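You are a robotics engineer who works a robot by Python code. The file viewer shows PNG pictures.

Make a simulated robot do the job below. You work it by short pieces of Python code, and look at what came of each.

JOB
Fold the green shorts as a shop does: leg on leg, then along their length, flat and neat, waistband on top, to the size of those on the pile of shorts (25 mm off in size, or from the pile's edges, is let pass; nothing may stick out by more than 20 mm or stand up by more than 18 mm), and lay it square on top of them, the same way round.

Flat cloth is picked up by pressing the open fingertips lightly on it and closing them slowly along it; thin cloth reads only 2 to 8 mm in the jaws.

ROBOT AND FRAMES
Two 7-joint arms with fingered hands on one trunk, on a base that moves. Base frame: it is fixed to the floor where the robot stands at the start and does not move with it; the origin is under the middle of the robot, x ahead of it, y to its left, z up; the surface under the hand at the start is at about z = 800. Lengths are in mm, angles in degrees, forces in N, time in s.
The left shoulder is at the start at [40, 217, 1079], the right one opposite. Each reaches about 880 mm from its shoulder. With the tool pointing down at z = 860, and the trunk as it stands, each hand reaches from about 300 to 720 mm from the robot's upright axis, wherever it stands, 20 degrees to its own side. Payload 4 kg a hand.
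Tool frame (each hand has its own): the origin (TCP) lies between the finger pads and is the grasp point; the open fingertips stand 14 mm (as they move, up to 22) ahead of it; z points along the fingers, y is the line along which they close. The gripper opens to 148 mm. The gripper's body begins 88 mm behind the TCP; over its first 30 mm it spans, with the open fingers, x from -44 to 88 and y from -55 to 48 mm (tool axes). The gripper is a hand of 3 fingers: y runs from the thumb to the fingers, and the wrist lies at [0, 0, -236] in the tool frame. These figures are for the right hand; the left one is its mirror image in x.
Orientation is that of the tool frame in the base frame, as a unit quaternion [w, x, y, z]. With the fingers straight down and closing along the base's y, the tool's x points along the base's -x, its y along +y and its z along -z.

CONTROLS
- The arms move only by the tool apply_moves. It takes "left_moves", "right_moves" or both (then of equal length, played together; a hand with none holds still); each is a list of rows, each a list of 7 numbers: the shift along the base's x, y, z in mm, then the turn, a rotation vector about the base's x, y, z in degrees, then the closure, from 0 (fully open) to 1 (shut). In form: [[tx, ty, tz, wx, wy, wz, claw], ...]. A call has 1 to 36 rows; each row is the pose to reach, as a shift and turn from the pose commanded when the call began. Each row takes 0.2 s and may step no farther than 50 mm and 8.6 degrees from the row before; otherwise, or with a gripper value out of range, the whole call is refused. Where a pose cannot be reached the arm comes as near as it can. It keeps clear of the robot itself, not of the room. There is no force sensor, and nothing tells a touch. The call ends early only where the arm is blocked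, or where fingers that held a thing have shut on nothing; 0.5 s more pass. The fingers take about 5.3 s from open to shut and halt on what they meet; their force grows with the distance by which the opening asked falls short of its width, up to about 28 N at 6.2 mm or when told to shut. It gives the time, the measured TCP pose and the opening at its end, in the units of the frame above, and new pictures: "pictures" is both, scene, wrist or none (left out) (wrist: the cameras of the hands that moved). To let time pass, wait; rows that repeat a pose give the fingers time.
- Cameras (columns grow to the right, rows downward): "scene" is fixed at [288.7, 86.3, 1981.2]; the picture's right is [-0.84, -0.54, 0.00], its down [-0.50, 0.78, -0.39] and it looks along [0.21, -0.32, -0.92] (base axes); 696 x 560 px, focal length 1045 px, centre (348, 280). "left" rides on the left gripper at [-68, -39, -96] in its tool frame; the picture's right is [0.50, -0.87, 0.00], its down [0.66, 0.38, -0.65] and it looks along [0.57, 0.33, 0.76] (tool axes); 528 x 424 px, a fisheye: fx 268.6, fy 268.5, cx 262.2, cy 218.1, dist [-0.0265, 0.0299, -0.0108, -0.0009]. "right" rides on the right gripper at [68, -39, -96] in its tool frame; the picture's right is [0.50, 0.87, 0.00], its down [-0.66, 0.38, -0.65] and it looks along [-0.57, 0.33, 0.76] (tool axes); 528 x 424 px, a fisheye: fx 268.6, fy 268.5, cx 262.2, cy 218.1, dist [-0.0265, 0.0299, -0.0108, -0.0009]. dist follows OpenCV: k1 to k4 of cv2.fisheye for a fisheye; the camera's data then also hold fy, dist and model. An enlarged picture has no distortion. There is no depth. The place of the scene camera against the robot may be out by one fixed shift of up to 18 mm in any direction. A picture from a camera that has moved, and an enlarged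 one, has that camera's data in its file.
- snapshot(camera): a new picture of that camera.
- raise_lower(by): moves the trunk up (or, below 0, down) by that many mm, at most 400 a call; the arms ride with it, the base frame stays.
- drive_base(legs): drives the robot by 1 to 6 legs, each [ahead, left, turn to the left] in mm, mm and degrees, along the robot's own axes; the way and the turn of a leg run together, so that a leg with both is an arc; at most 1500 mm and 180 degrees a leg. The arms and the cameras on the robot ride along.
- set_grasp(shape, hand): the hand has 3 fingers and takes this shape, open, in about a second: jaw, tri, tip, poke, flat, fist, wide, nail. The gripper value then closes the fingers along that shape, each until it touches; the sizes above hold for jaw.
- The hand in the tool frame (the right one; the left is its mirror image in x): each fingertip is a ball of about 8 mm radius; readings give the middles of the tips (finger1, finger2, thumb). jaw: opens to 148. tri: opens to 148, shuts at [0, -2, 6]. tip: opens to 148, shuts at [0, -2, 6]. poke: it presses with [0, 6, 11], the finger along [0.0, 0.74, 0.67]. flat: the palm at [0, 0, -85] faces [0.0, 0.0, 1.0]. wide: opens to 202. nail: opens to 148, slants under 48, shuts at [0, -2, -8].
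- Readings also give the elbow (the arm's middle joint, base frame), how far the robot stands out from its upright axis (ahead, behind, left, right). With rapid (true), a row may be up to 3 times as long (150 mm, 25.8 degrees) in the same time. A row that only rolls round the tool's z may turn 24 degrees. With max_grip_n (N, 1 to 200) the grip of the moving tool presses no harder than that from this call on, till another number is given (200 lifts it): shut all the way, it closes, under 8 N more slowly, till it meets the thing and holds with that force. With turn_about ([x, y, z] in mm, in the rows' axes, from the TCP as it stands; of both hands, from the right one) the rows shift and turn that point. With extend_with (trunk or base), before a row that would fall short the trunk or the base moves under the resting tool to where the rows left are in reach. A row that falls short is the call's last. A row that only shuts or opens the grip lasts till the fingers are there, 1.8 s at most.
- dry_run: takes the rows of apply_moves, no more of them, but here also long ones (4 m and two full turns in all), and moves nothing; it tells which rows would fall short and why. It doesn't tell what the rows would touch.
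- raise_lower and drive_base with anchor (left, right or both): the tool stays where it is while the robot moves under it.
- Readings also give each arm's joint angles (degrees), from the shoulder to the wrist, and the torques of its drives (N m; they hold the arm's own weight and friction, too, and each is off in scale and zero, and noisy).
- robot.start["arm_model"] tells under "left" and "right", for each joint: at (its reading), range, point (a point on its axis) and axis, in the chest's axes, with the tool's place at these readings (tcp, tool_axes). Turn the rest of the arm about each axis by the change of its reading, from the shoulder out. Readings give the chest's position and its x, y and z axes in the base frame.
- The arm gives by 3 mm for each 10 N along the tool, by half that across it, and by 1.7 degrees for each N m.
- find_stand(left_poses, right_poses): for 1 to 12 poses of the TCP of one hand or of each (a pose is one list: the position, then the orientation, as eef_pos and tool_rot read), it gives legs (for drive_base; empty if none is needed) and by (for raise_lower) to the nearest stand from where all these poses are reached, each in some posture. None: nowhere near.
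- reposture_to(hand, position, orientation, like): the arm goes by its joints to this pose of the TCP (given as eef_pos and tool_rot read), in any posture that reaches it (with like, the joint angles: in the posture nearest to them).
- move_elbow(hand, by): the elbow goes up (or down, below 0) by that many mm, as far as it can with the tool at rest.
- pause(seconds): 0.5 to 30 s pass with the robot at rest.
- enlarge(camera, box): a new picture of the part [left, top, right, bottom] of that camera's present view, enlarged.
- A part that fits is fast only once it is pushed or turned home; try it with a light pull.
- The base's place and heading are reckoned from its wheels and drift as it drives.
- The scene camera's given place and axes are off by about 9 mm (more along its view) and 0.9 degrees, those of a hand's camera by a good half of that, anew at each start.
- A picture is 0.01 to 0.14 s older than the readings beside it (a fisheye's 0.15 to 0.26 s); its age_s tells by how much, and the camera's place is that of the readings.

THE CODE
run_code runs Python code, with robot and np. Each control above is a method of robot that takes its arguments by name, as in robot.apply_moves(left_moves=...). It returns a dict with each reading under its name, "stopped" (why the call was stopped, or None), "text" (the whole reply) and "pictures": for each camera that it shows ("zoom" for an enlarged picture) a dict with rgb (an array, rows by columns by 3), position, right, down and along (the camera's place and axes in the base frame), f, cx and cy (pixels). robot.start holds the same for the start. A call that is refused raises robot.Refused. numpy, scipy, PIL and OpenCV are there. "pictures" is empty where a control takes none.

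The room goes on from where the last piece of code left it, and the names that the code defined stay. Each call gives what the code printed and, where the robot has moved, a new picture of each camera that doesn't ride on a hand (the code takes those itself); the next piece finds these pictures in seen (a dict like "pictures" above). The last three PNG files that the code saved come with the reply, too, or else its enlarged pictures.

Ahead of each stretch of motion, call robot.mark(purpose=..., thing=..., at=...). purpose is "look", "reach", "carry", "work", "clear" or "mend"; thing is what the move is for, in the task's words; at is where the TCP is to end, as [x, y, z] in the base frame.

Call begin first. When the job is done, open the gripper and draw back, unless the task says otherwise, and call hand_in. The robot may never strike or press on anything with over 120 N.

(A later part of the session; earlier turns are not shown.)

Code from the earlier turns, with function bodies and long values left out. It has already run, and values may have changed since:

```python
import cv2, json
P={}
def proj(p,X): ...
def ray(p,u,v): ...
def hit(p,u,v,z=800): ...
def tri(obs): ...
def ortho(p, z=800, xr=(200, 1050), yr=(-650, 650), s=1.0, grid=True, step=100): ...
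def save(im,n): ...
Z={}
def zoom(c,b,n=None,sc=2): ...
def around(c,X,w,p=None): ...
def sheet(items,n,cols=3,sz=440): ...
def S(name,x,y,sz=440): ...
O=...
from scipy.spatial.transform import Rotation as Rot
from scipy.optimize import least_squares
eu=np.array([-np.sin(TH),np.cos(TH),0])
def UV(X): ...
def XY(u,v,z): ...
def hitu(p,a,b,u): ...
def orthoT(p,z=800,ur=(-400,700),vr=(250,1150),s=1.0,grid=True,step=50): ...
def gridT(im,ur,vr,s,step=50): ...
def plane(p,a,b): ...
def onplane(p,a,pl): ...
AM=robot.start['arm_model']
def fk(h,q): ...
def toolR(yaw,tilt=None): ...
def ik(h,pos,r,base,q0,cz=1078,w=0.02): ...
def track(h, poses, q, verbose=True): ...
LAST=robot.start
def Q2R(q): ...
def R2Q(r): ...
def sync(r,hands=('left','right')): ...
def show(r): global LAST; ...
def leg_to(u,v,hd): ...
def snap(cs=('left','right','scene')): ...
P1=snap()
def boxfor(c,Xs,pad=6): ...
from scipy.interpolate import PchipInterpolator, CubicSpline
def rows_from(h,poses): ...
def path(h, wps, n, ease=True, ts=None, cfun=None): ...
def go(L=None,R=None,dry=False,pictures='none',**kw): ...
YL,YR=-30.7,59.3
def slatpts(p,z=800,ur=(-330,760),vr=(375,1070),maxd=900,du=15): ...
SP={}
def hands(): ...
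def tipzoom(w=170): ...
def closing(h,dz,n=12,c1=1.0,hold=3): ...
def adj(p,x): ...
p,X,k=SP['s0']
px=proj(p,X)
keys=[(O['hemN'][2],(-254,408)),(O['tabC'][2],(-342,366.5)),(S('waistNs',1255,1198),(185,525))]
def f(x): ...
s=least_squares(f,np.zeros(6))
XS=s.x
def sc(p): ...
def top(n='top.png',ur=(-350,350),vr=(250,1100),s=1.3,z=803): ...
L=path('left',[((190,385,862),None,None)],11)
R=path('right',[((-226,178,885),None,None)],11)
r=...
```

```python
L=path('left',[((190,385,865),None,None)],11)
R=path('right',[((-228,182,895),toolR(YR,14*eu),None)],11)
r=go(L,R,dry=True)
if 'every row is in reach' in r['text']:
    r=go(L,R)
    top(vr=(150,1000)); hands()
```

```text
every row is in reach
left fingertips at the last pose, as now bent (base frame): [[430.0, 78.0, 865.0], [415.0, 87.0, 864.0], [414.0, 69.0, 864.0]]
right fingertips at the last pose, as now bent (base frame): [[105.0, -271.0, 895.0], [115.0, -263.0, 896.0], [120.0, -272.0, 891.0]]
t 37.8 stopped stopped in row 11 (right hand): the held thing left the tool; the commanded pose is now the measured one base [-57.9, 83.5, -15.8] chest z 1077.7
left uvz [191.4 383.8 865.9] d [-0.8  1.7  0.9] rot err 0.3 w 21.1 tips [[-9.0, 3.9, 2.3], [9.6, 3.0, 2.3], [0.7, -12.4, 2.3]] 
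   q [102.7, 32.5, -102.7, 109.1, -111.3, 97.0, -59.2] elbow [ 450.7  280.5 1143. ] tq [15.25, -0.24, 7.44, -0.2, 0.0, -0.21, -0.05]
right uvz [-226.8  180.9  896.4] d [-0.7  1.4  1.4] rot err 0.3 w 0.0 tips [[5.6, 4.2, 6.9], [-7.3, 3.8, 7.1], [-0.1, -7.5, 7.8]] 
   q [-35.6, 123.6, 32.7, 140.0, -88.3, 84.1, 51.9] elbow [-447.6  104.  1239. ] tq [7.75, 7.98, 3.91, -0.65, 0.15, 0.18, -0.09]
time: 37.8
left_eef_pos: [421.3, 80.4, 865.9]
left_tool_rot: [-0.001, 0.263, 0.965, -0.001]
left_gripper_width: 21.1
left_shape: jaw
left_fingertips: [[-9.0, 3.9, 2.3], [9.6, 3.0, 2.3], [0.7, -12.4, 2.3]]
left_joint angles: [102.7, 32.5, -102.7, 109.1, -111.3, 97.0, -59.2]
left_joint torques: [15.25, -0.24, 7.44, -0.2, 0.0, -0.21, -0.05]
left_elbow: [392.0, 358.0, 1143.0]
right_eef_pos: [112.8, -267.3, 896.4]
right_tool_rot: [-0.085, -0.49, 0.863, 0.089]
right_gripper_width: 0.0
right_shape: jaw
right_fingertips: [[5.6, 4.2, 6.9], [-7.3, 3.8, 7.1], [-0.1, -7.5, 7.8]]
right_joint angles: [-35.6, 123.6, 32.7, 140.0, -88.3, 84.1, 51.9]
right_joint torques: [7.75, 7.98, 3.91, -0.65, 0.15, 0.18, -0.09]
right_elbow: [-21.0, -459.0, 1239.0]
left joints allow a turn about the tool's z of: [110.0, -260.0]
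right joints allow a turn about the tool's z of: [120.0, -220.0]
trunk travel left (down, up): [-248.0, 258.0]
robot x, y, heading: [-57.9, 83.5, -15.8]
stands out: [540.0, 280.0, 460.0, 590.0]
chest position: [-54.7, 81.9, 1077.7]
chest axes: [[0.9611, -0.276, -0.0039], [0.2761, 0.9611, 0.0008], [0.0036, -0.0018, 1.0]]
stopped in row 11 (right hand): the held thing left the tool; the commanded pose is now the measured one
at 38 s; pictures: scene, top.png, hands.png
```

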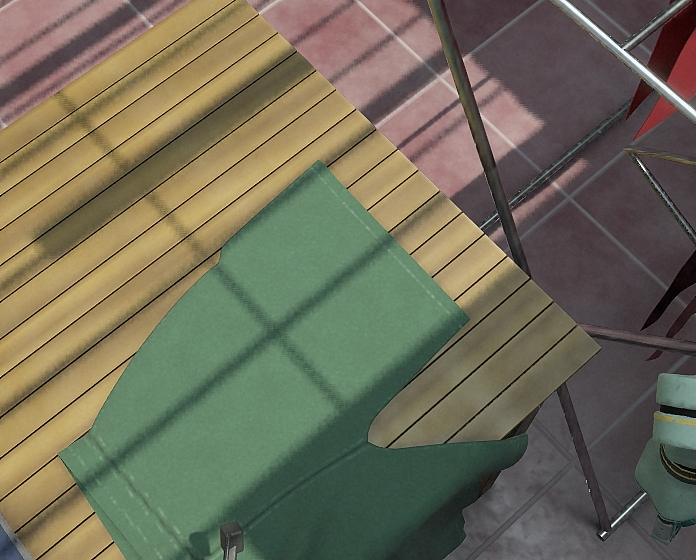

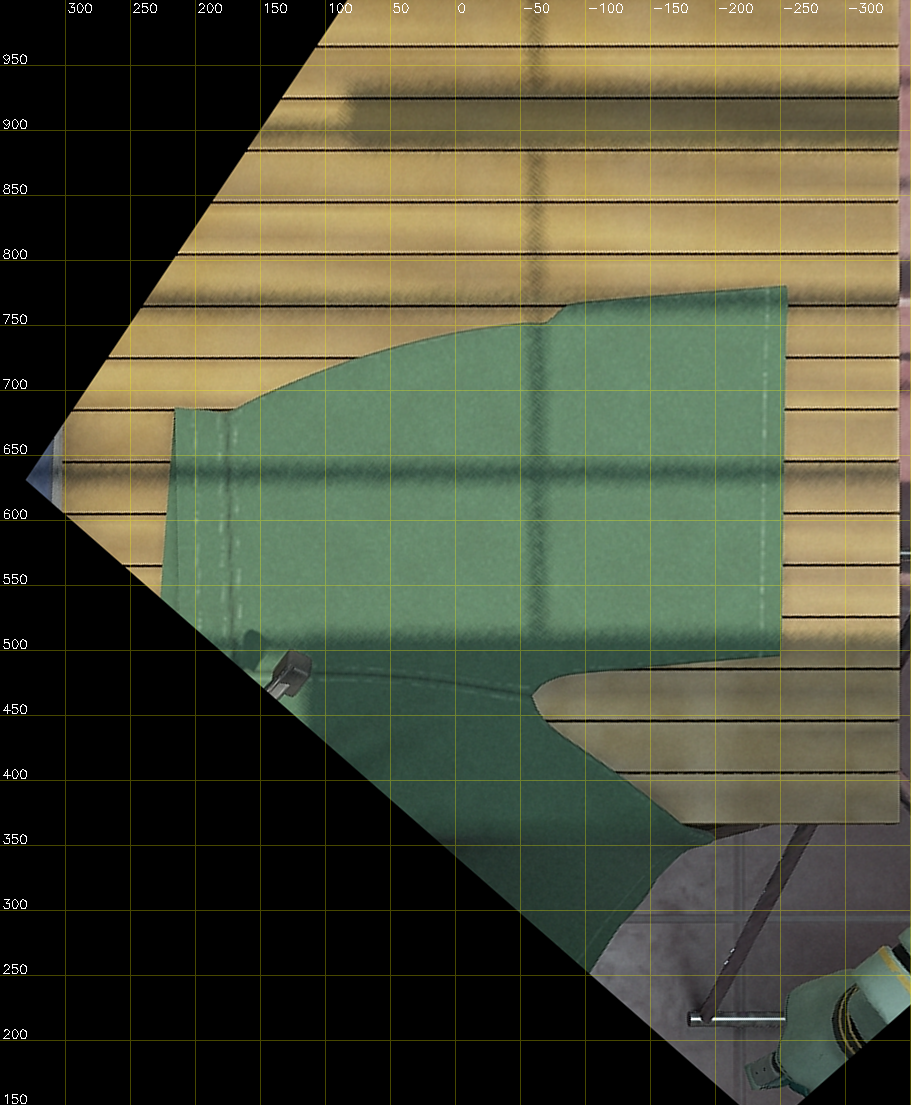

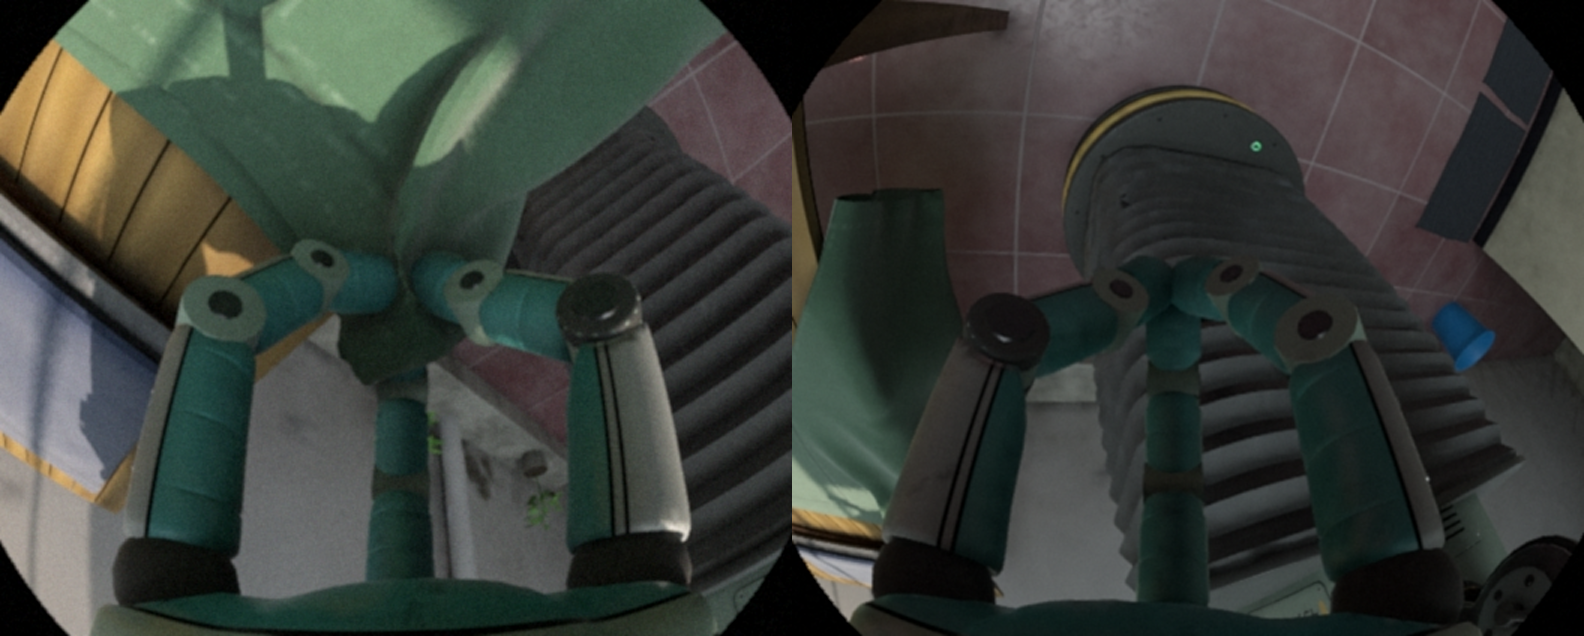

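```python
sync(LAST)
def bright(im,g=0.6): return (255*(im/255.)**g).astype(np.uint8)
def zb(c,b,n,g=0.6):
    p=zoom(c,b); Z[n]=p
    save(cv2.resize(bright(p['rgb'],g),None,fx=2,fy=2,interpolation=cv2.INTER_CUBIC),f'z{n}.png'); return p
zb('right',[0,90,170,300],'ha')
zb('left',[320,0,528,200],'hb')
zb('scene',[350,390,560,560],'hc')
```

```text
at 42 s; pictures: zha.png, zhb.png, zhc.png
```

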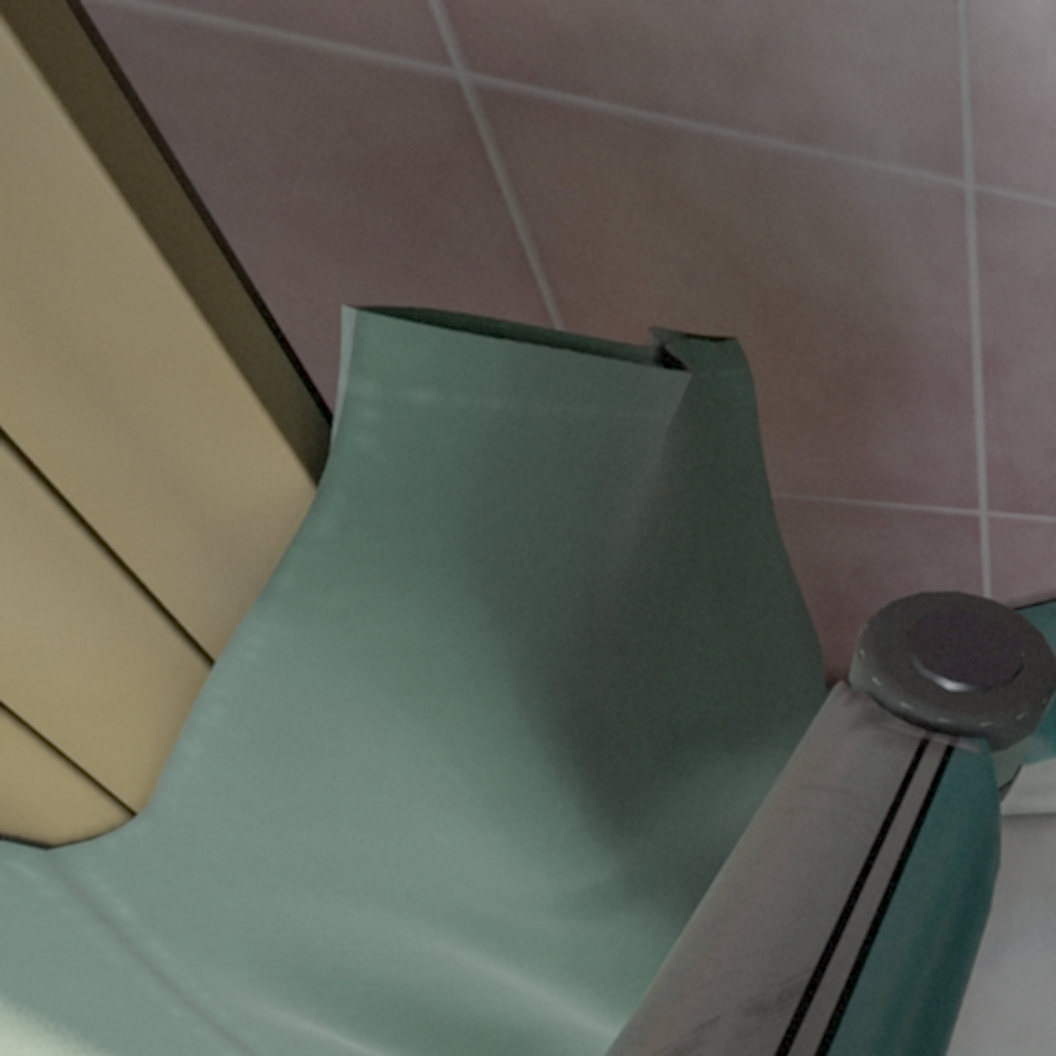

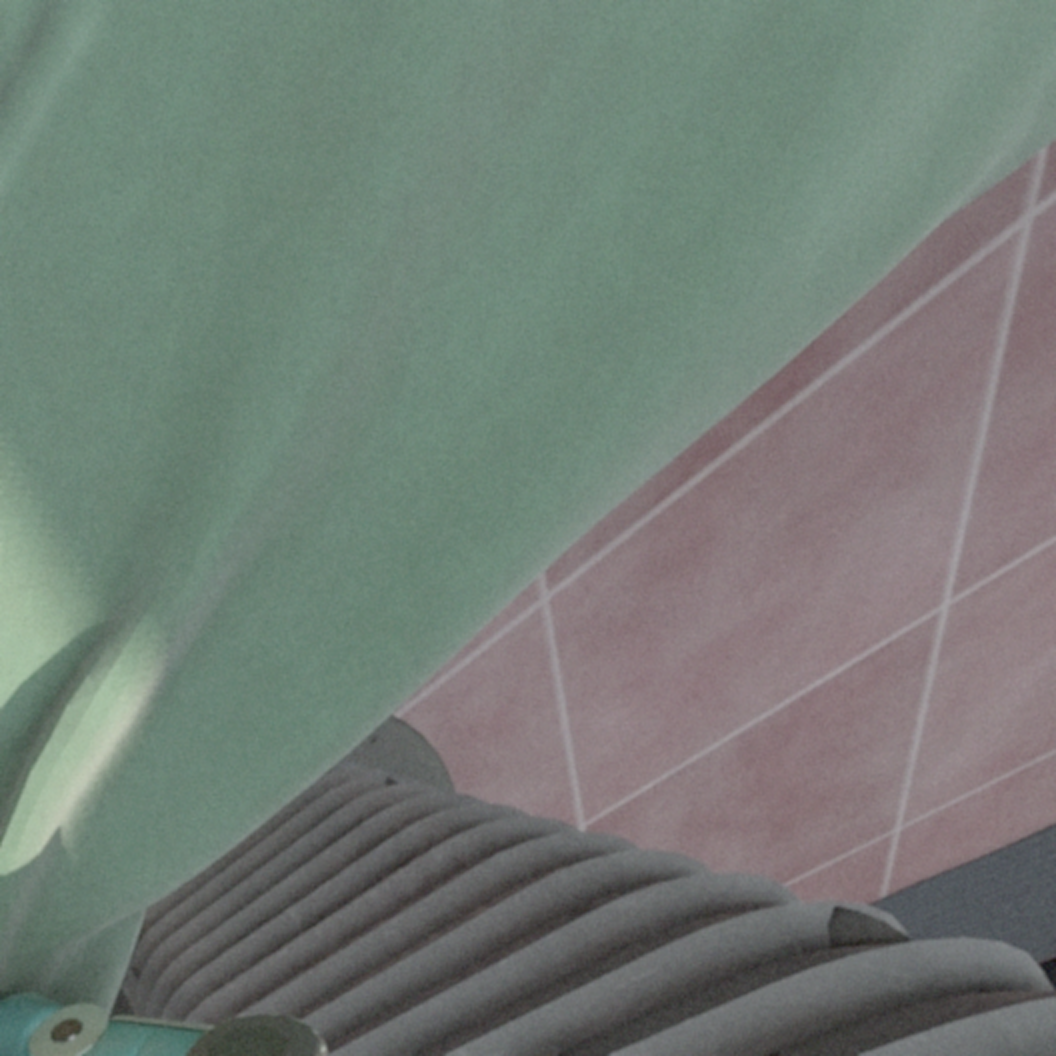

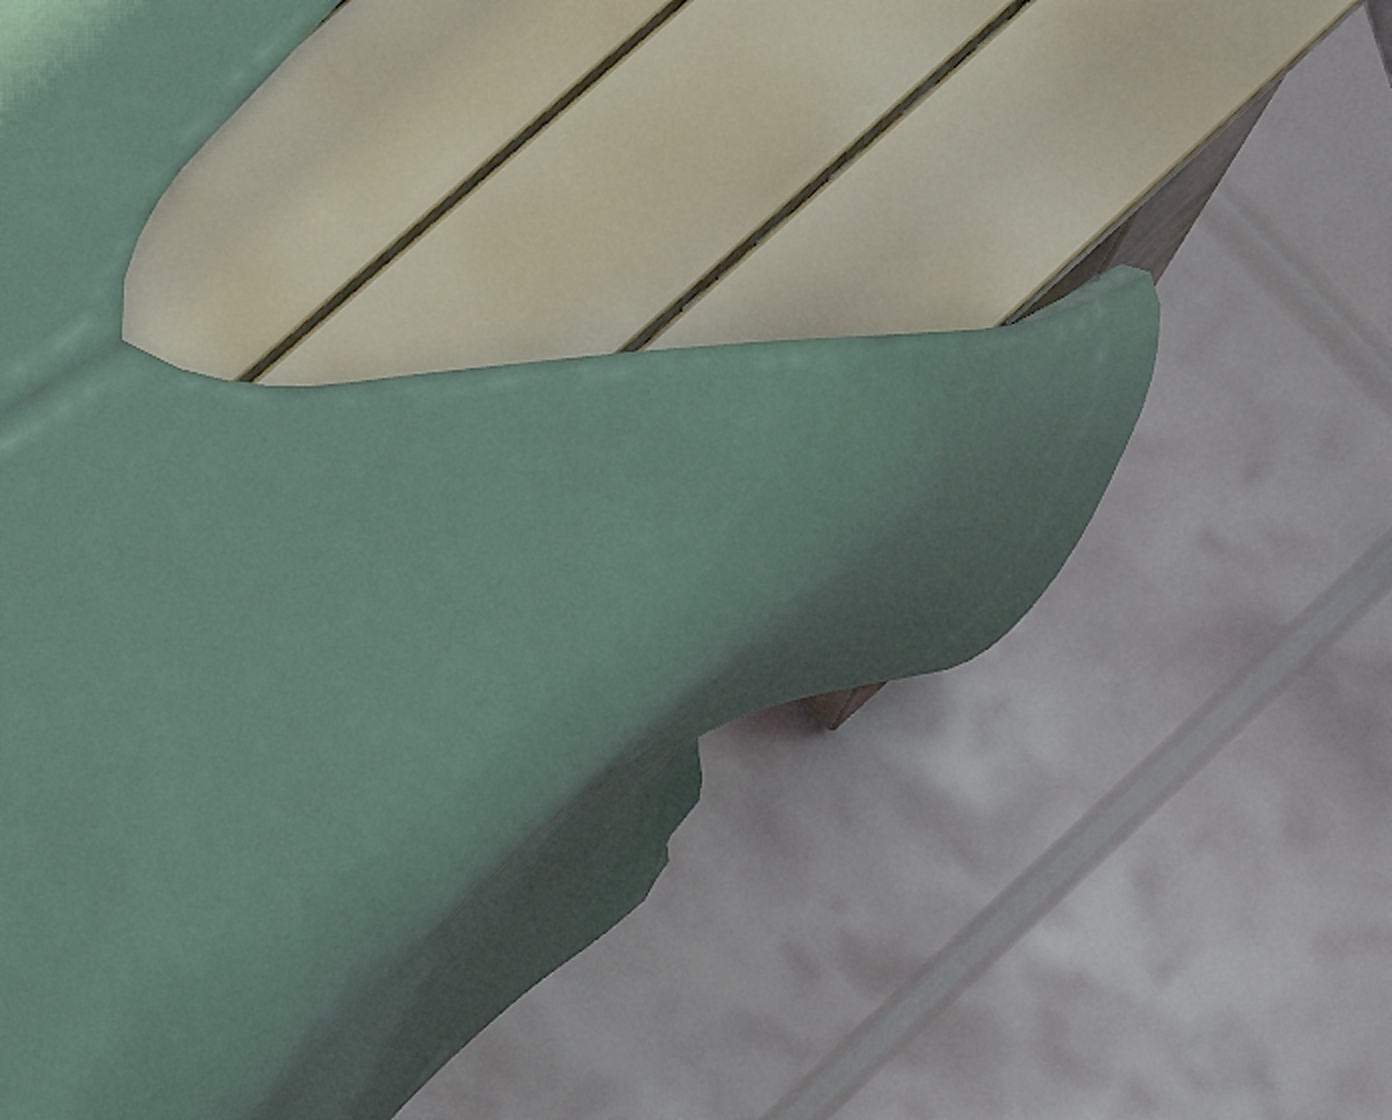

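```python
a=Z['ha']; b=sc(Z['hc'])
for n,pa,pb in [('inner',(345,305),(1125,265)),('outer1',(738,338),(645,900)),('outer2',(738,338),(667,858)),('out3',(652,327),(700,790)),('bulge',(690,372),(960,665)),('crotch',(50,848),(122,340))]:
    X,e=tri([(a,pa[0]/2,pa[1]/2),(b,pb[0]/2,pb[1]/2)]); print(n,UV(X),e)
print(UV(a['position']))
for pa in [(738,338),(652,327),(690,372),(822,660)]:
    print(pa,[UV(hit(a,pa[0]/2,pa[1]/2,z)) for z in (560,600,650,700)])
zb('right',[20,110,130,200],'hd')
zb('scene',[420,470,500,560],'he')
top(vr=(100,900))
```

```text
inner [-205.9  361.2  777.8] [0.4, 0.4]
outer1 [-109.2  358.9  557. ] [8.7, 8.7]
outer2 [-115.   358.4  567.5] [5.4, 5.4]
out3 [-126.8  368.5  603.6] [13.7, 13.7]
bulge [-156.3  337.   689.3] [1.9, 1.9]
crotch [-58.6 464.1 803.2] [0.2, 0.2]
[-303.4  223.2  984.2]
(738, 338) [array([-113.4,  366.2,  560. ]), array([-131.3,  352.7,  600. ]), array([-153.7,  335.8,  650. ]), array([-176.1,  319. ,  700. ])]
(652, 327) [array([-112.6,  399.4,  560. ]), array([-130.6,  382.8,  600. ]), array([-153.1,  362. ,  650. ]), array([-175.6,  341.2,  700. ])]
(690, 372) [array([-92.8, 389.5, 560. ]), array([-112.6,  373.8,  600. ]), array([-137.5,  354.2,  650. ]), array([-162.3,  334.6,  700. ])]
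(822, 660) [array([ 97.3, 361.7, 560. ]), array([ 59.6, 348.7, 600. ]), array([ 12.3, 332.3, 650. ]), array([-34.9, 316. , 700. ])]
at 43 s; pictures: zhd.png, zhe.png, top.png
```

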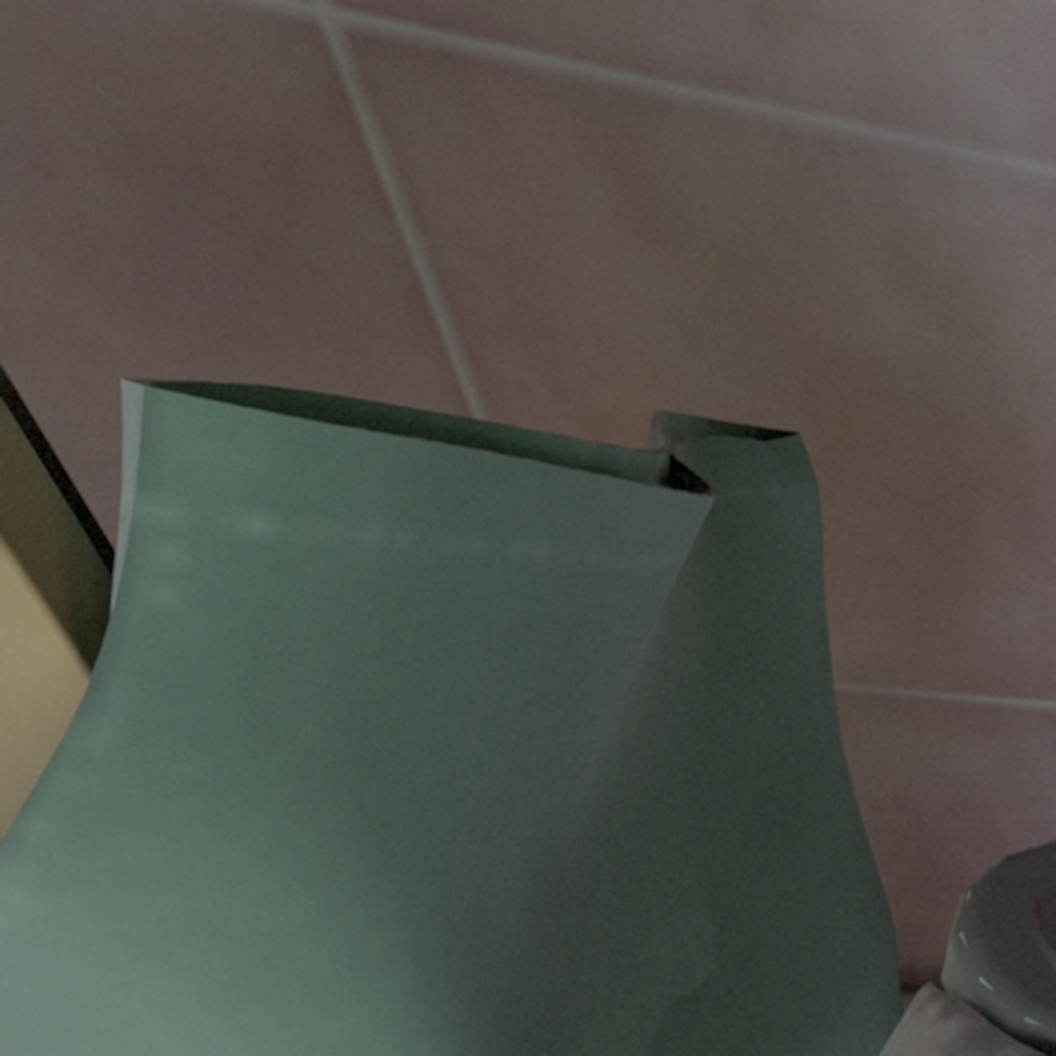

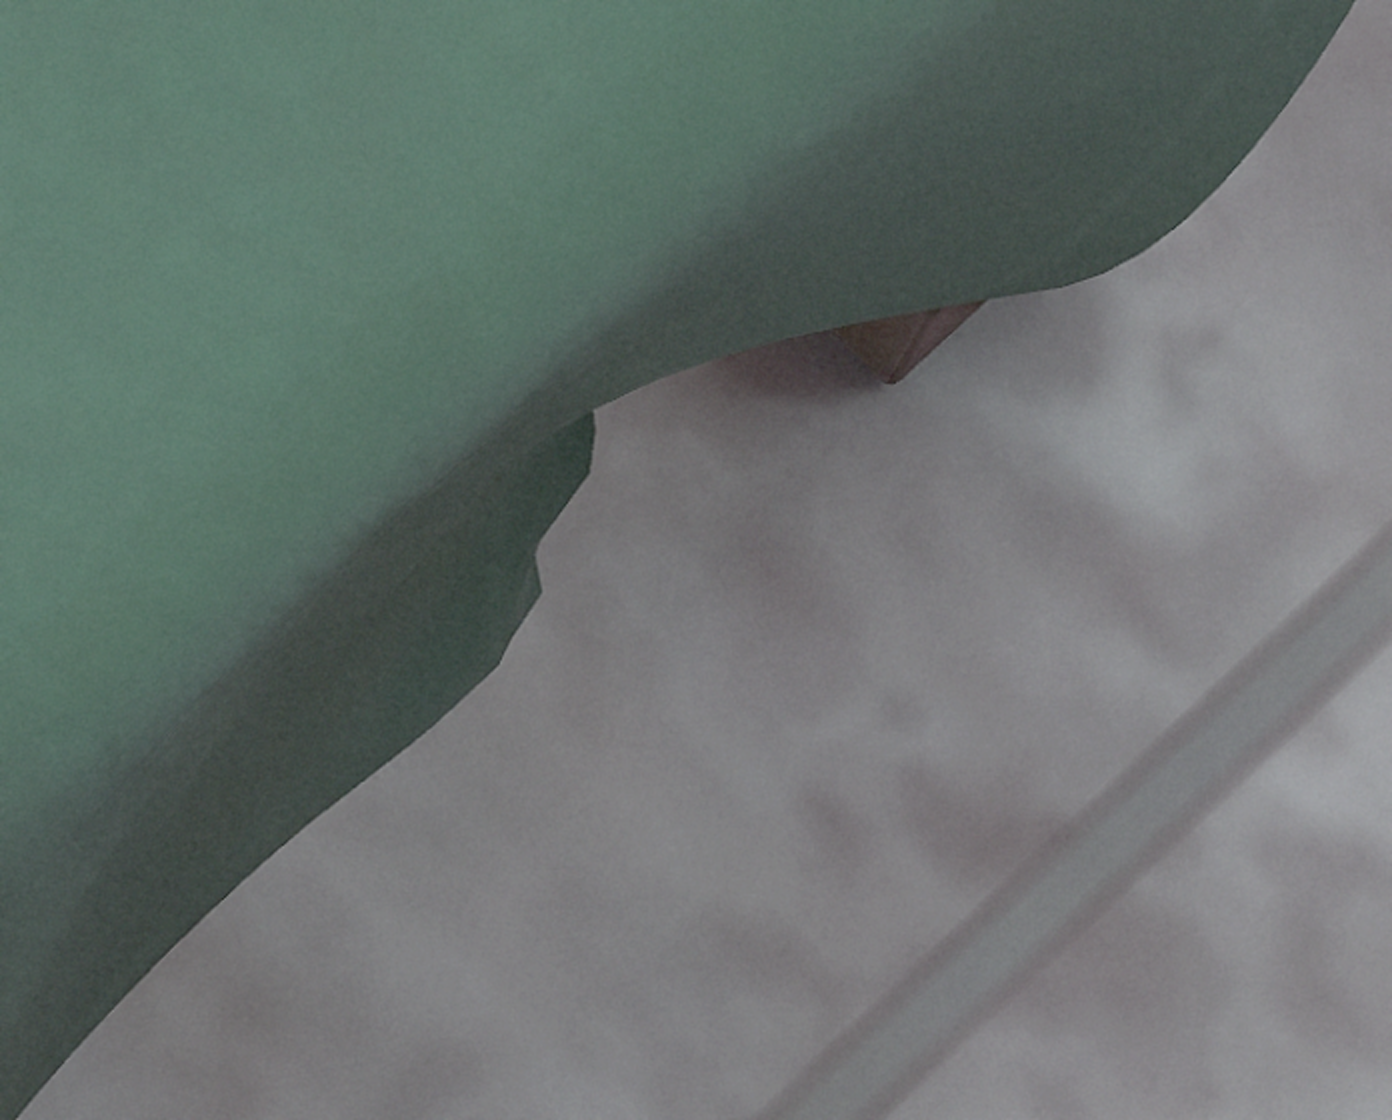

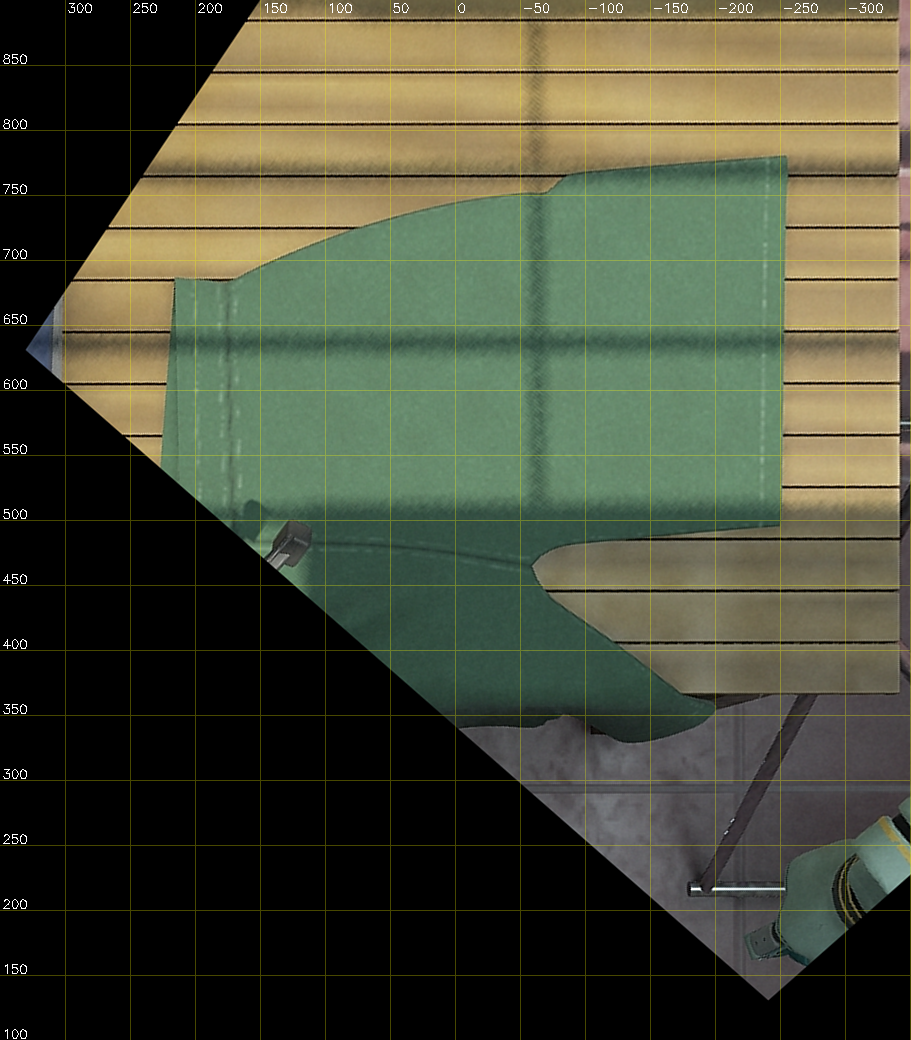

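```python
for a in [(730,765),(945,688),(1000,655),(1056,635),(1050,790)]:
    print(a,[np.round(UV(hit(Z['l'],a[0]/2,a[1]/2,z))) for z in (0,500,800,900,1030)])
for a in [(1056,545),(1000,120)]:pass
print('scene rails',[np.round(UV(hit(sc(P1['scene']),a,b,1030))) for a,b in [(550,0),(696,115),(622,48),(690,0),(630,152),(696,160),(696,235)]])
def axesR(a,e):
    # a: tool z in (u,v,z); e: direction toward finger2 (opposite the camera), right hand
    a=XY(*a); a/=np.linalg.norm(a); e=XY(*e); e-=a*(e@a); e/=np.linalg.norm(e)
    f2=np.array([-71,41,0.])/82
    A=np.c_[f2,np.cross([0,0,1],f2),[0,0,1]]; B=np.c_[e,np.cross(a,e),a]
    return Rot.from_matrix(B@np.linalg.inv(A))
def sols(h,pos,r,b,n=40,cz=1078,seed=0):
    rng=np.random.default_rng(seed); rg=np.array(AM[h]['range']); out=[]; B=XY(b[0],b[1],0)
    for i in range(n):
        q0=rng.uniform(rg[:,0],rg[:,1]); q0[1]=rng.uniform(0,70)
        q,e,pts=ik(h,XY(*pos),r,(B[0],B[1],b[2]),q0,cz=cz,w=0.005)
        if e<1: out.append((q,UV(pts[3]),UV(pts[5])))
    return out
rG=axesR((0.72,0.62,-0.25),(0,0.3,-1))
for q,el,wr in sorted(sols('right',(-150,320,600),rG,(65,-80,-15.8)),key=lambda s:s[1][0]): print(np.round(q),np.round(el),np.round(wr))
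```

```text
(730, 765) [array([-1946.,  -958.,     0.]), array([-1066.,  -318.,   500.]), array([-538.,   65.,  800.]), array([-362.,  193.,  900.]), array([-133.,  359., 1030.])]
(945, 688) [array([-2136.,  -861.,     0.]), array([-1178.,  -261.,   500.]), array([-602.,   98.,  800.]), array([-410.,  218.,  900.]), array([-161.,  374., 1030.])]
(1000, 655) [array([-2161.,  -810.,     0.]), array([-1192.,  -232.,   500.]), array([-611.,  115.,  800.]), array([-417.,  231.,  900.]), array([-165.,  381., 1030.])]
(1056, 635) [array([-2206.,  -788.,     0.]), array([-1218.,  -219.,   500.]), array([-626.,  123.,  800.]), array([-428.,  236.,  900.]), array([-171.,  384., 1030.])]
(1050, 790) [array([-2462., -1140.,     0.]), array([-1369.,  -425.,   500.]), array([-713.,    3.,  800.]), array([-494.,  146.,  900.]), array([-210.,  332., 1030.])]
scene rails [array([-499.,  663., 1030.]), array([-508.,  459., 1030.]), array([-512.,  567., 1030.]), array([-615.,  561., 1030.]), array([-424.,  474., 1030.]), array([-468.,  423., 1030.]), array([-403.,  366., 1030.])]
[  35.   57. -102.   90.   49.   46.   83.] [-445.   81.  894.] [-323.  171.  660.]
[  9.  56. -63.  90.  18.  31. 112.] [-439.   10.  856.] [-323.  171.  660.]
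[   7.   55.  -60.   90. -151.  -30.  -50.] [-437.    5.  853.] [-323.  171.  660.]
[  46.   55. -121.   90.   57.   55.   75.] [-437.  116.  909.] [-323.  171.  660.]
[   3.   53.  -52.   90. -163.  -29.  -41.] [-431.  -10.  843.] [-323.  171.  660.]
[   3.   53.  -52.   90. -163.  -29.  -41.] [-431.  -10.  843.] [-323.  171.  660.]
[   3.   53.  -52.   90. -163.  -29.  -41.] [-431.  -10.  843.] [-323.  171.  660.]
[  54.   51. -135.   90.  -84.  -64.  -76.] [-424.  146.  919.] [-323.  171.  660.]
[  59.   47. -146.   90.   65.   73.   66.] [-408.  173.  926.] [-323.  171.  660.]
[  59.   47. -146.   90.   65.   73.   66.] [-408.  173.  926.] [-323.  171.  660.]
[  59.   47. -146.   90.  -75.  -73.  -74.] [-408.  173.  926.] [-323.  171.  660.]
[  59.   47. -146.   90.  -75.  -73.  -74.] [-408.  173.  926.] [-323.  171.  660.]
[ -7.  47. -33.  90. -31.  30. 151.] [-407.  -45.  816.] [-323.  171.  660.]
[-11.  42. -23.  90. 148. -35.   1.] [-386.  -63.  798.] [-323.  171.  660.]
[-12.  39. -19.  90. -57.  38. 167.] [-375.  -70.  790.] [-323.  171.  660.]
[-12.  11.  19.  90. 113. -79.  37.] [-230.  -84.  724.] [-323.  171.  660.]
[-11.   8.  22.  90. 112. -83.  38.] [-215.  -79.  720.] [-323.  171.  660.]
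[-10.   6.  24.  90. 111. -86.  39.] [-206.  -75.  719.] [-323.  171.  660.]
[   0.   -8.   47.   90.  108. -117.   48.] [-124.  -17.  715.] [-323.  171.  660.]
[   2.  -10.   51.   90. -155.  121.  147.] [-114.   -6.  716.] [-323.  171.  660.]
[   5.  -12.   56.   90. -163.  128.  141.] [-103.   10.  720.] [-323.  171.  660.]
[   6.  -12.   58.   90.  108. -130.   52.] [-99.  15. 721.] [-323.  171.  660.]
[ 20. -18.  80.  90. 149. 163. 100.] [-70.  87. 745.] [-323.  171.  660.]
[  20.  -18.   80.   90.  116. -163.   67.] [-70.  87. 745.] [-323.  171.  660.]
[  20.  -18.   80.   90.  116. -163.   67.] [-70.  87. 745.] [-323.  171.  660.]
at 43 s; pictures: none, as the robot has not moved
```

```python
def frameR(a,updir,k):
    # right-hand orientation: tool z along a, gap k (0: between the two fingers, 1,2: the others) facing updir
    a=XY(*a); a/=np.linalg.norm(a); e=XY(*updir); e-=a*(e@a); e/=np.linalg.norm(e)
    r=Rot.from_matrix(np.c_[np.cross(e,a),e,a])
    return r*Rot.from_euler('z',120*k,degrees=True)
def swing(r,a):
    z=r.apply([0,0,1]); a=XY(*a); a/=np.linalg.norm(a); ax=np.cross(z,a); s=np.linalg.norm(ax)
    return Rot.from_rotvec(ax/max(s,1e-9)*np.arctan2(s,z@a))*r
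def oripath(r0,keys,n):
    # keys: list of (pos uvz, axis a, cumulative roll); parallel transport + roll
    K=np.array([np.r_[k[0],np.array(k[1])/np.linalg.norm(k[1]),k[2]] for k in keys])
    f=PchipInterpolator(np.linspace(0,1,len(K)),K); out=[]; r=r0; ro=K[0,6]
    for x in f(np.arange(1,n+1)/n):
        r=swing(r,x[3:6])*Rot.from_euler('z',x[6]-ro,degrees=True); ro=x[6]; out.append((x[:3],r))
    return out
aG=(0.72,0.62,-0.25); bA=(245,-80,-15.8); bB=(130,120,-12)
rgR=np.array(AM['right']['range'])
def run(h,seq,q,bases,w=0.02):
    worst=0; mm=999; els=[]; qs=[]
    for (p,r),b in zip(seq,bases):
        B=XY(b[0],b[1],0); qn,e,pts=ik(h,XY(*p),r,(B[0],B[1],b[2]),q,w=w); worst=max(worst,e); q=qn
        rg=np.array(AM[h]['range']); mm=min(mm,np.minimum(q-rg[:,0],rg[:,1]-q).min()); els.append(UV(pts[3])); qs.append(q)
    return worst,mm,np.array(qs),np.array(els)
for k in range(3):
    r0=frameR(aG,(0.2,0,1),k); S_=sols('right',(-97,365,583),r0,bA,n=30)
    fam={}
    for q,el,wr in S_:
        key=(q[5]>0)
        if key not in fam or abs(el[0]+150)<abs(fam[key][1][0]+150): fam[key]=(q,el)
    for key,(q,el) in fam.items():
      for rho in (180,240):
        keys=[((-97,365,583),aG,0),((-170,270,680),(0.6,0.6,-0.5),rho*0.2),((-220,230,830),(0.4,0.4,-0.8),rho*0.45),((-235,400,980),(0.2,0.2,-1),rho*0.75),((-235,600,950),(0,0.1,-1),rho*0.95),((-235,755,830),(0,0,-1),rho)]
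        seq=oripath(r0,keys,25); bases=[bA]*15+[bB]*10
        w_,mm,qs,els=run('right',seq,q,bases)
        gap=UV((seq[-1][1]*Rot.from_euler('z',-120*k,degrees=True)).apply([0,1,0]))
        print(k,rho,'q0',np.round(q),np.round(el),'err %.0f margin %.0f'%(w_,mm),'qend',np.round(qs[-1]),'gap dir',gap,'min el u',round(els[:,0].min()))
```

```text
0 180 q0 [   3.   21.   26.   61. -113.   95.   40.] [-117.    6.  746.] err 210 margin 1 qend [  92.   26. -146.    3. -103.  163.  171.] gap dir [-0.8 -0.6 -0. ] min el u -430
0 240 q0 [   3.   21.   26.   61. -113.   95.   40.] [-117.    6.  746.] err 374 margin 1 qend [  88.   38. -146.    3.  -88.  163.  171.] gap dir [ 0.1 -1.  -0. ] min el u -384
0 180 q0 [  0.  29.  10.  61. 136. -82. -90.] [-156.   -8.  764.] err 21 margin 1 qend [-65. 146.  26.  65. 154. -67. 155.] gap dir [-0.8 -0.6 -0. ] min el u -450
0 240 q0 [  0.  29.  10.  61. 136. -82. -90.] [-156.   -8.  764.] err 155 margin 1 qend [-56. 146.   5.  83. 163. -27. 171.] gap dir [ 0.1 -1.  -0. ] min el u -449
1 180 q0 [ 55.  18. 146.  61.  79. 143.  75.] [-99. 228. 864.] err 309 margin 1 qend [ 96.   8. 146. 139.  83. 163. 171.] gap dir [-0.8 -0.6 -0. ] min el u -143
1 240 q0 [ 55.  18. 146.  61.  79. 143.  75.] [-99. 228. 864.] err 387 margin 1 qend [104.  26. 146. 143.  69. 163. 171.] gap dir [ 0.1 -1.  -0. ] min el u -302
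1 180 q0 [  0.  28.  12.  61. 134. -84.  31.] [-150.   -7.  760.] err 199 margin 1 qend [-61. 127.  13. 114. 163.  44. 171.] gap dir [-0.8 -0.6 -0. ] min el u -359
1 240 q0 [  0.  28.  12.  61. 134. -84.  31.] [-150.   -7.  760.] err 253 margin 1 qend [-65. 116.  32. 134. 163.  95. 171.] gap dir [ 0.1 -1.  -0. ] min el u -443
2 180 q0 [  2.  23.  22.  61. 127. -91. 156.] [-128.    1.  750.] err 207 margin 1 qend [ 67.  31. -28.  55. 161. 149. 131.] gap dir [-0.8 -0.6 -0. ] min el u -387
2 240 q0 [  2.  23.  22.  61. 127. -91. 156.] [-128.    1.  750.] err 186 margin 1 qend [ 64.  25. -11.  55. 131. 163. 171.] gap dir [ 0.1 -1.  -0. ] min el u -383
2 180 q0 [   2.   24.   20.   61. -105.   90.  -78.] [-131.   -1.  752.] err 0 margin 1 qend [  74.   38.  -53.   55. -163.  130.  153.] gap dir [-0.8 -0.6 -0. ] min el u -432
2 240 q0 [   2.   24.   20.   61. -105.   90.  -78.] [-131.   -1.  752.] err 86 margin 1 qend [  89.   22.  -58.    3. -163.  128.  171.] gap dir [ 0.1 -1.  -0. ] min el u -434
at 43 s; pictures: none, as the robot has not moved
```

```python
def fkw(h,q,b,cz=1078):
    B=XY(b[0],b[1],0); Rb=Rot.from_euler('z',b[2],degrees=True).as_matrix(); o=np.array([B[0],B[1],cz])+Rb@np.array([4.7,-2,0])
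    p,R,pts=fk(h,q); return Rb@p+o,Rb@R,pts@Rb.T+o
qnow=np.array(LAST['right_joint angles'])
for bA in [(235,-80,-15.8)]:
  rG=frameR(aG,(0.2,0,1),2); av=np.array(aG)/np.linalg.norm(aG)
  for pre in [np.array((-97,365,583))-110*av, np.array((-170,250,660))]:
    B=XY(bA[0],bA[1],0)
    q1,e,pts=ik('right',XY(*pre),rG,(B[0],B[1],bA[2]),np.array([-10,32,10,85,-105,90,-78.]),w=0.05)
    print('pre',pre,np.round(q1),e)
    for s in np.linspace(0,1,11):
        p,R,pts=fkw('right',qnow+(q1-qnow)*s,bA)
        print('  tcp',np.round(UV(p)),'axis',np.round(UV(R[:,2]),2),'wrist',np.round(UV(pts[5])),'elbow',np.round(UV(pts[3])),'cam',np.round(UV(p+R@np.array([68,-39,-96]))))
```

```text
pre [-177.6  295.6  611. ] [ -9.  33.  22.  63. -94.  95. -82.] 0.04179957092589034
  tcp [-56. 178. 900.] axis [ 0.  -0.2 -1. ] wrist [ -56.  234. 1129.] elbow [-277.  105. 1241.] cam [-132.  221.  988.]
  tcp [-72. 221. 904.] axis [ 0.2 -0.1 -1. ] wrist [-109.  254. 1135.] elbow [-308.   71. 1206.] cam [-161.  255.  983.]
  tcp [-99. 256. 906.] axis [ 0.3 -0.  -1. ] wrist [-168.  264. 1132.] elbow [-330.   38. 1164.] cam [-199.  283.  976.]
  tcp [-134.  283.  903.] axis [ 0.4  0.1 -0.9] wrist [-230.  264. 1117.] elbow [-343.    9. 1118.] cam [-241.  303.  962.]
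  tcp [-171.  300.  889.] axis [ 0.5  0.2 -0.8] wrist [-290.  256. 1088.] elbow [-348.  -17. 1068.] cam [-284.  313.  938.]
  tcp [-206.  309.  865.] axis [ 0.6  0.3 -0.8] wrist [-342.  240. 1044.] elbow [-343.  -38. 1015.] cam [-323.  316.  904.]
  tcp [-232.  311.  828.] axis [ 0.6  0.4 -0.7] wrist [-383.  220.  985.] elbow [-329.  -53.  962.] cam [-353.  313.  858.]
  tcp [-246.  309.  781.] axis [ 0.7  0.5 -0.6] wrist [-406.  198.  914.] elbow [-306.  -62.  910.] cam [-368.  306.  802.]
  tcp [-243.  304.  726.] axis [ 0.7  0.5 -0.5] wrist [-410.  178.  835.] elbow [-276.  -66.  862.] cam [-367.  298.  738.]
  tcp [-221.  299.  668.] axis [ 0.7  0.6 -0.4] wrist [-391.  160.  752.] elbow [-238.  -64.  818.] cam [-345.  290.  671.]
  tcp [-178.  296.  611.] axis [ 0.7  0.6 -0.2] wrist [-350.  147.  671.] elbow [-193.  -57.  780.] cam [-301.  285.  606.]
pre [-170  250  660] [-21.  32.  31.  82. -94.  94. -72.] 0.01657751266583507
  tcp [-56. 178. 900.] axis [ 0.  -0.2 -1. ] wrist [ -56.  234. 1129.] elbow [-277.  105. 1241.] cam [-132.  221.  988.]
  tcp [-66. 209. 900.] axis [ 0.2 -0.2 -1. ] wrist [-103.  248. 1130.] elbow [-308.   73. 1203.] cam [-154.  247.  978.]
  tcp [-83. 236. 899.] axis [ 0.3 -0.1 -0.9] wrist [-154.  254. 1123.] elbow [-330.   41. 1160.] cam [-182.  269.  966.]
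  tcp [-107.  257.  893.] axis [ 0.4  0.  -0.9] wrist [-207.  253. 1107.] elbow [-344.    9. 1114.] cam [-213.  285.  950.]
  tcp [-133.  271.  882.] axis [ 0.5  0.1 -0.8] wrist [-258.  244. 1080.] elbow [-348.  -20. 1064.] cam [-246.  294.  928.]
  tcp [-159.  279.  862.] axis [ 0.6  0.2 -0.8] wrist [-304.  228. 1041.] elbow [-342.  -47. 1013.] cam [-276.  296.  899.]
  tcp [-182.  281.  834.] axis [ 0.7  0.3 -0.7] wrist [-341.  207.  992.] elbow [-328.  -70.  962.] cam [-302.  292.  862.]
  tcp [-197.  277.  798.] axis [ 0.7  0.4 -0.6] wrist [-366.  182.  932.] elbow [-304.  -90.  912.] cam [-319.  283.  818.]
  tcp [-202.  270.  756.] axis [ 0.7  0.5 -0.5] wrist [-376.  155.  865.] elbow [-273. -105.  866.] cam [-325.  270.  767.]
  tcp [-193.  260.  709.] axis [ 0.7  0.6 -0.4] wrist [-369.  127.  793.] elbow [-234. -115.  824.] cam [-317.  255.  712.]
  tcp [-170.  250.  660.] axis [ 0.7  0.6 -0.2] wrist [-343.  101.  720.] elbow [-188. -121.  787.] cam [-293.  239.  655.]
at 43 s; pictures: none, as the robot has not moved
```

```python
bA=(240,-80,-15.8); B=XY(bA[0],bA[1],0)
for pre,ax in [((-40,250,720),(0.4,0.55,-0.7)),((-60,260,700),(0.45,0.65,-0.55)),((-90,265,660),(0.5,0.75,-0.35)),((-60,270,680),(0.5,0.7,-0.45))]:
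    r1=swing(rG,ax)
    q1,e,pts=ik('right',XY(*pre),r1,(B[0],B[1],bA[2]),np.array([-15,32,10,85,-105,90,-78.]),w=0.05)
    W=[];T=[];E=[];C=[]
    for s in np.linspace(0,1,21):
        p,R,pts=fkw('right',qnow+(q1-qnow)*s,bA); T.append(UV(p));W.append(UV(pts[5]));E.append(UV(pts[3]));C.append(UV(p+R@np.array([68,-39,-96])))
    W,T,E,C=map(np.array,(W,T,E,C))
    print(pre,ax,np.round(q1),round(e,1),'wrist min u',W[W[:,0].argmin()],'tcp max v',T[T[:,1].argmax()],'cam max v',C[C[:,1].argmax()],'elbow min u',E[E[:,0].argmin()],'end wrist',W[-1],'end elbow',E[-1])
# left arm while the base steps left
track('left',[(UV(LAST['left_eef_pos']),YL,(65,-80,-15.8)),(UV(LAST['left_eef_pos']),YL,bA)],np.array(LAST['left_joint angles']))
```

```text
(-40, 250, 720) (0.4, 0.55, -0.7) [ -19.   20.   27.  139. -157.  106.  -18.] 0.1 wrist min u [-185.2  144.8  990.8] tcp max v [-40. 250. 720.] cam max v [-194.5  234.1  915.7] elbow min u [-342.7  -19.1 1065.2] end wrist [-136.8  117.2  888.8] end elbow [-113.9 -124.2  749.9]
(-60, 260, 700) (0.45, 0.65, -0.55) [ -22.   14.   33.  129. -140.   91.  -28.] 0.1 wrist min u [-220.   137.2  952.5] tcp max v [-60. 260. 700.] cam max v [-203.8  250.4  901.7] elbow min u [-342.5  -26.1 1054.7] end wrist [-170.2  100.9  834.4] end elbow [ -81.3 -148.4  745.2]
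(-90, 265, 660) (0.5, 0.75, -0.35) [ -25.   13.   34.  109. -114.   76.  -47.] 0.1 wrist min u [-275.3  142.6  913.1] tcp max v [-132.9  276.3  781.3] cam max v [-219.8  273.9  895.8] elbow min u [-342.4  -27.4 1053.2] end wrist [-211.9   82.2  745.1] end elbow [ -76.8 -162.3  748.6]
(-60, 270, 680) (0.5, 0.7, -0.45) [ -23.   12.   33.  120. -129.   83.  -36.] 0.1 wrist min u [-242.2  141.7  929.6] tcp max v [-60. 270. 680.] cam max v [-210.   261.5  895.6] elbow min u [-342.3   -9.8 1081.5] end wrist [-181.5  100.1  789. ] end elbow [ -70.7 -152.3  743.3]
left [191.4 383.8 865.9] -30.7 err 0.0 [ 102.   32. -103.  108. -111.   97.  -60.] elbow [ 448.  281. 1142.]
left [191.4 383.8 865.9] -30.7 err 0.0 [ 100.    6.  -99.   90. -110.   98.  -52.] elbow [ 462.  323. 1136.]
at 43 s; pictures: none, as the robot has not moved
```

```python
robot.mark(purpose='mend',thing='green shorts, take the dropped hem corner again',at=[float(x) for x in XY(-97,365,583)])
r=robot.drive_base(legs=[[0,192,0]],anchor='left'); sync(r); show(r)
hands()
```

```text
t 46.9 stopped None base [-3.7, 269.1, -16.0] chest z 1077.7
left uvz [192.5 385.  865.9] d [0. 0. 0.] rot err 0.0 w 21.1 tips [[-9.0, 3.9, 2.3], [9.6, 3.0, 2.3], [0.7, -12.4, 2.3]] 
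   q [100.2, 3.7, -99.1, 89.6, -109.6, 97.9, -50.0] elbow [ 466.9  326.9 1139. ] tq [17.81, 1.25, 7.62, -0.66, 0.05, -0.17, 0.06]
right uvz [-33.7 182.7 896.2] d [0. 0. 0.] rot err 0.0 w 0.0 tips [[6.3, 2.5, 5.5], [-6.8, 2.6, 6.1], [0.3, -8.3, 6.1]] 
   q [-35.6, 123.7, 32.8, 140.0, -88.3, 84.0, 52.0] elbow [-253.9  105.6 1240. ] tq [7.95, 7.38, 4.01, -0.7, 0.21, 0.18, -0.05]
at 47 s; pictures: scene, hands.png
```

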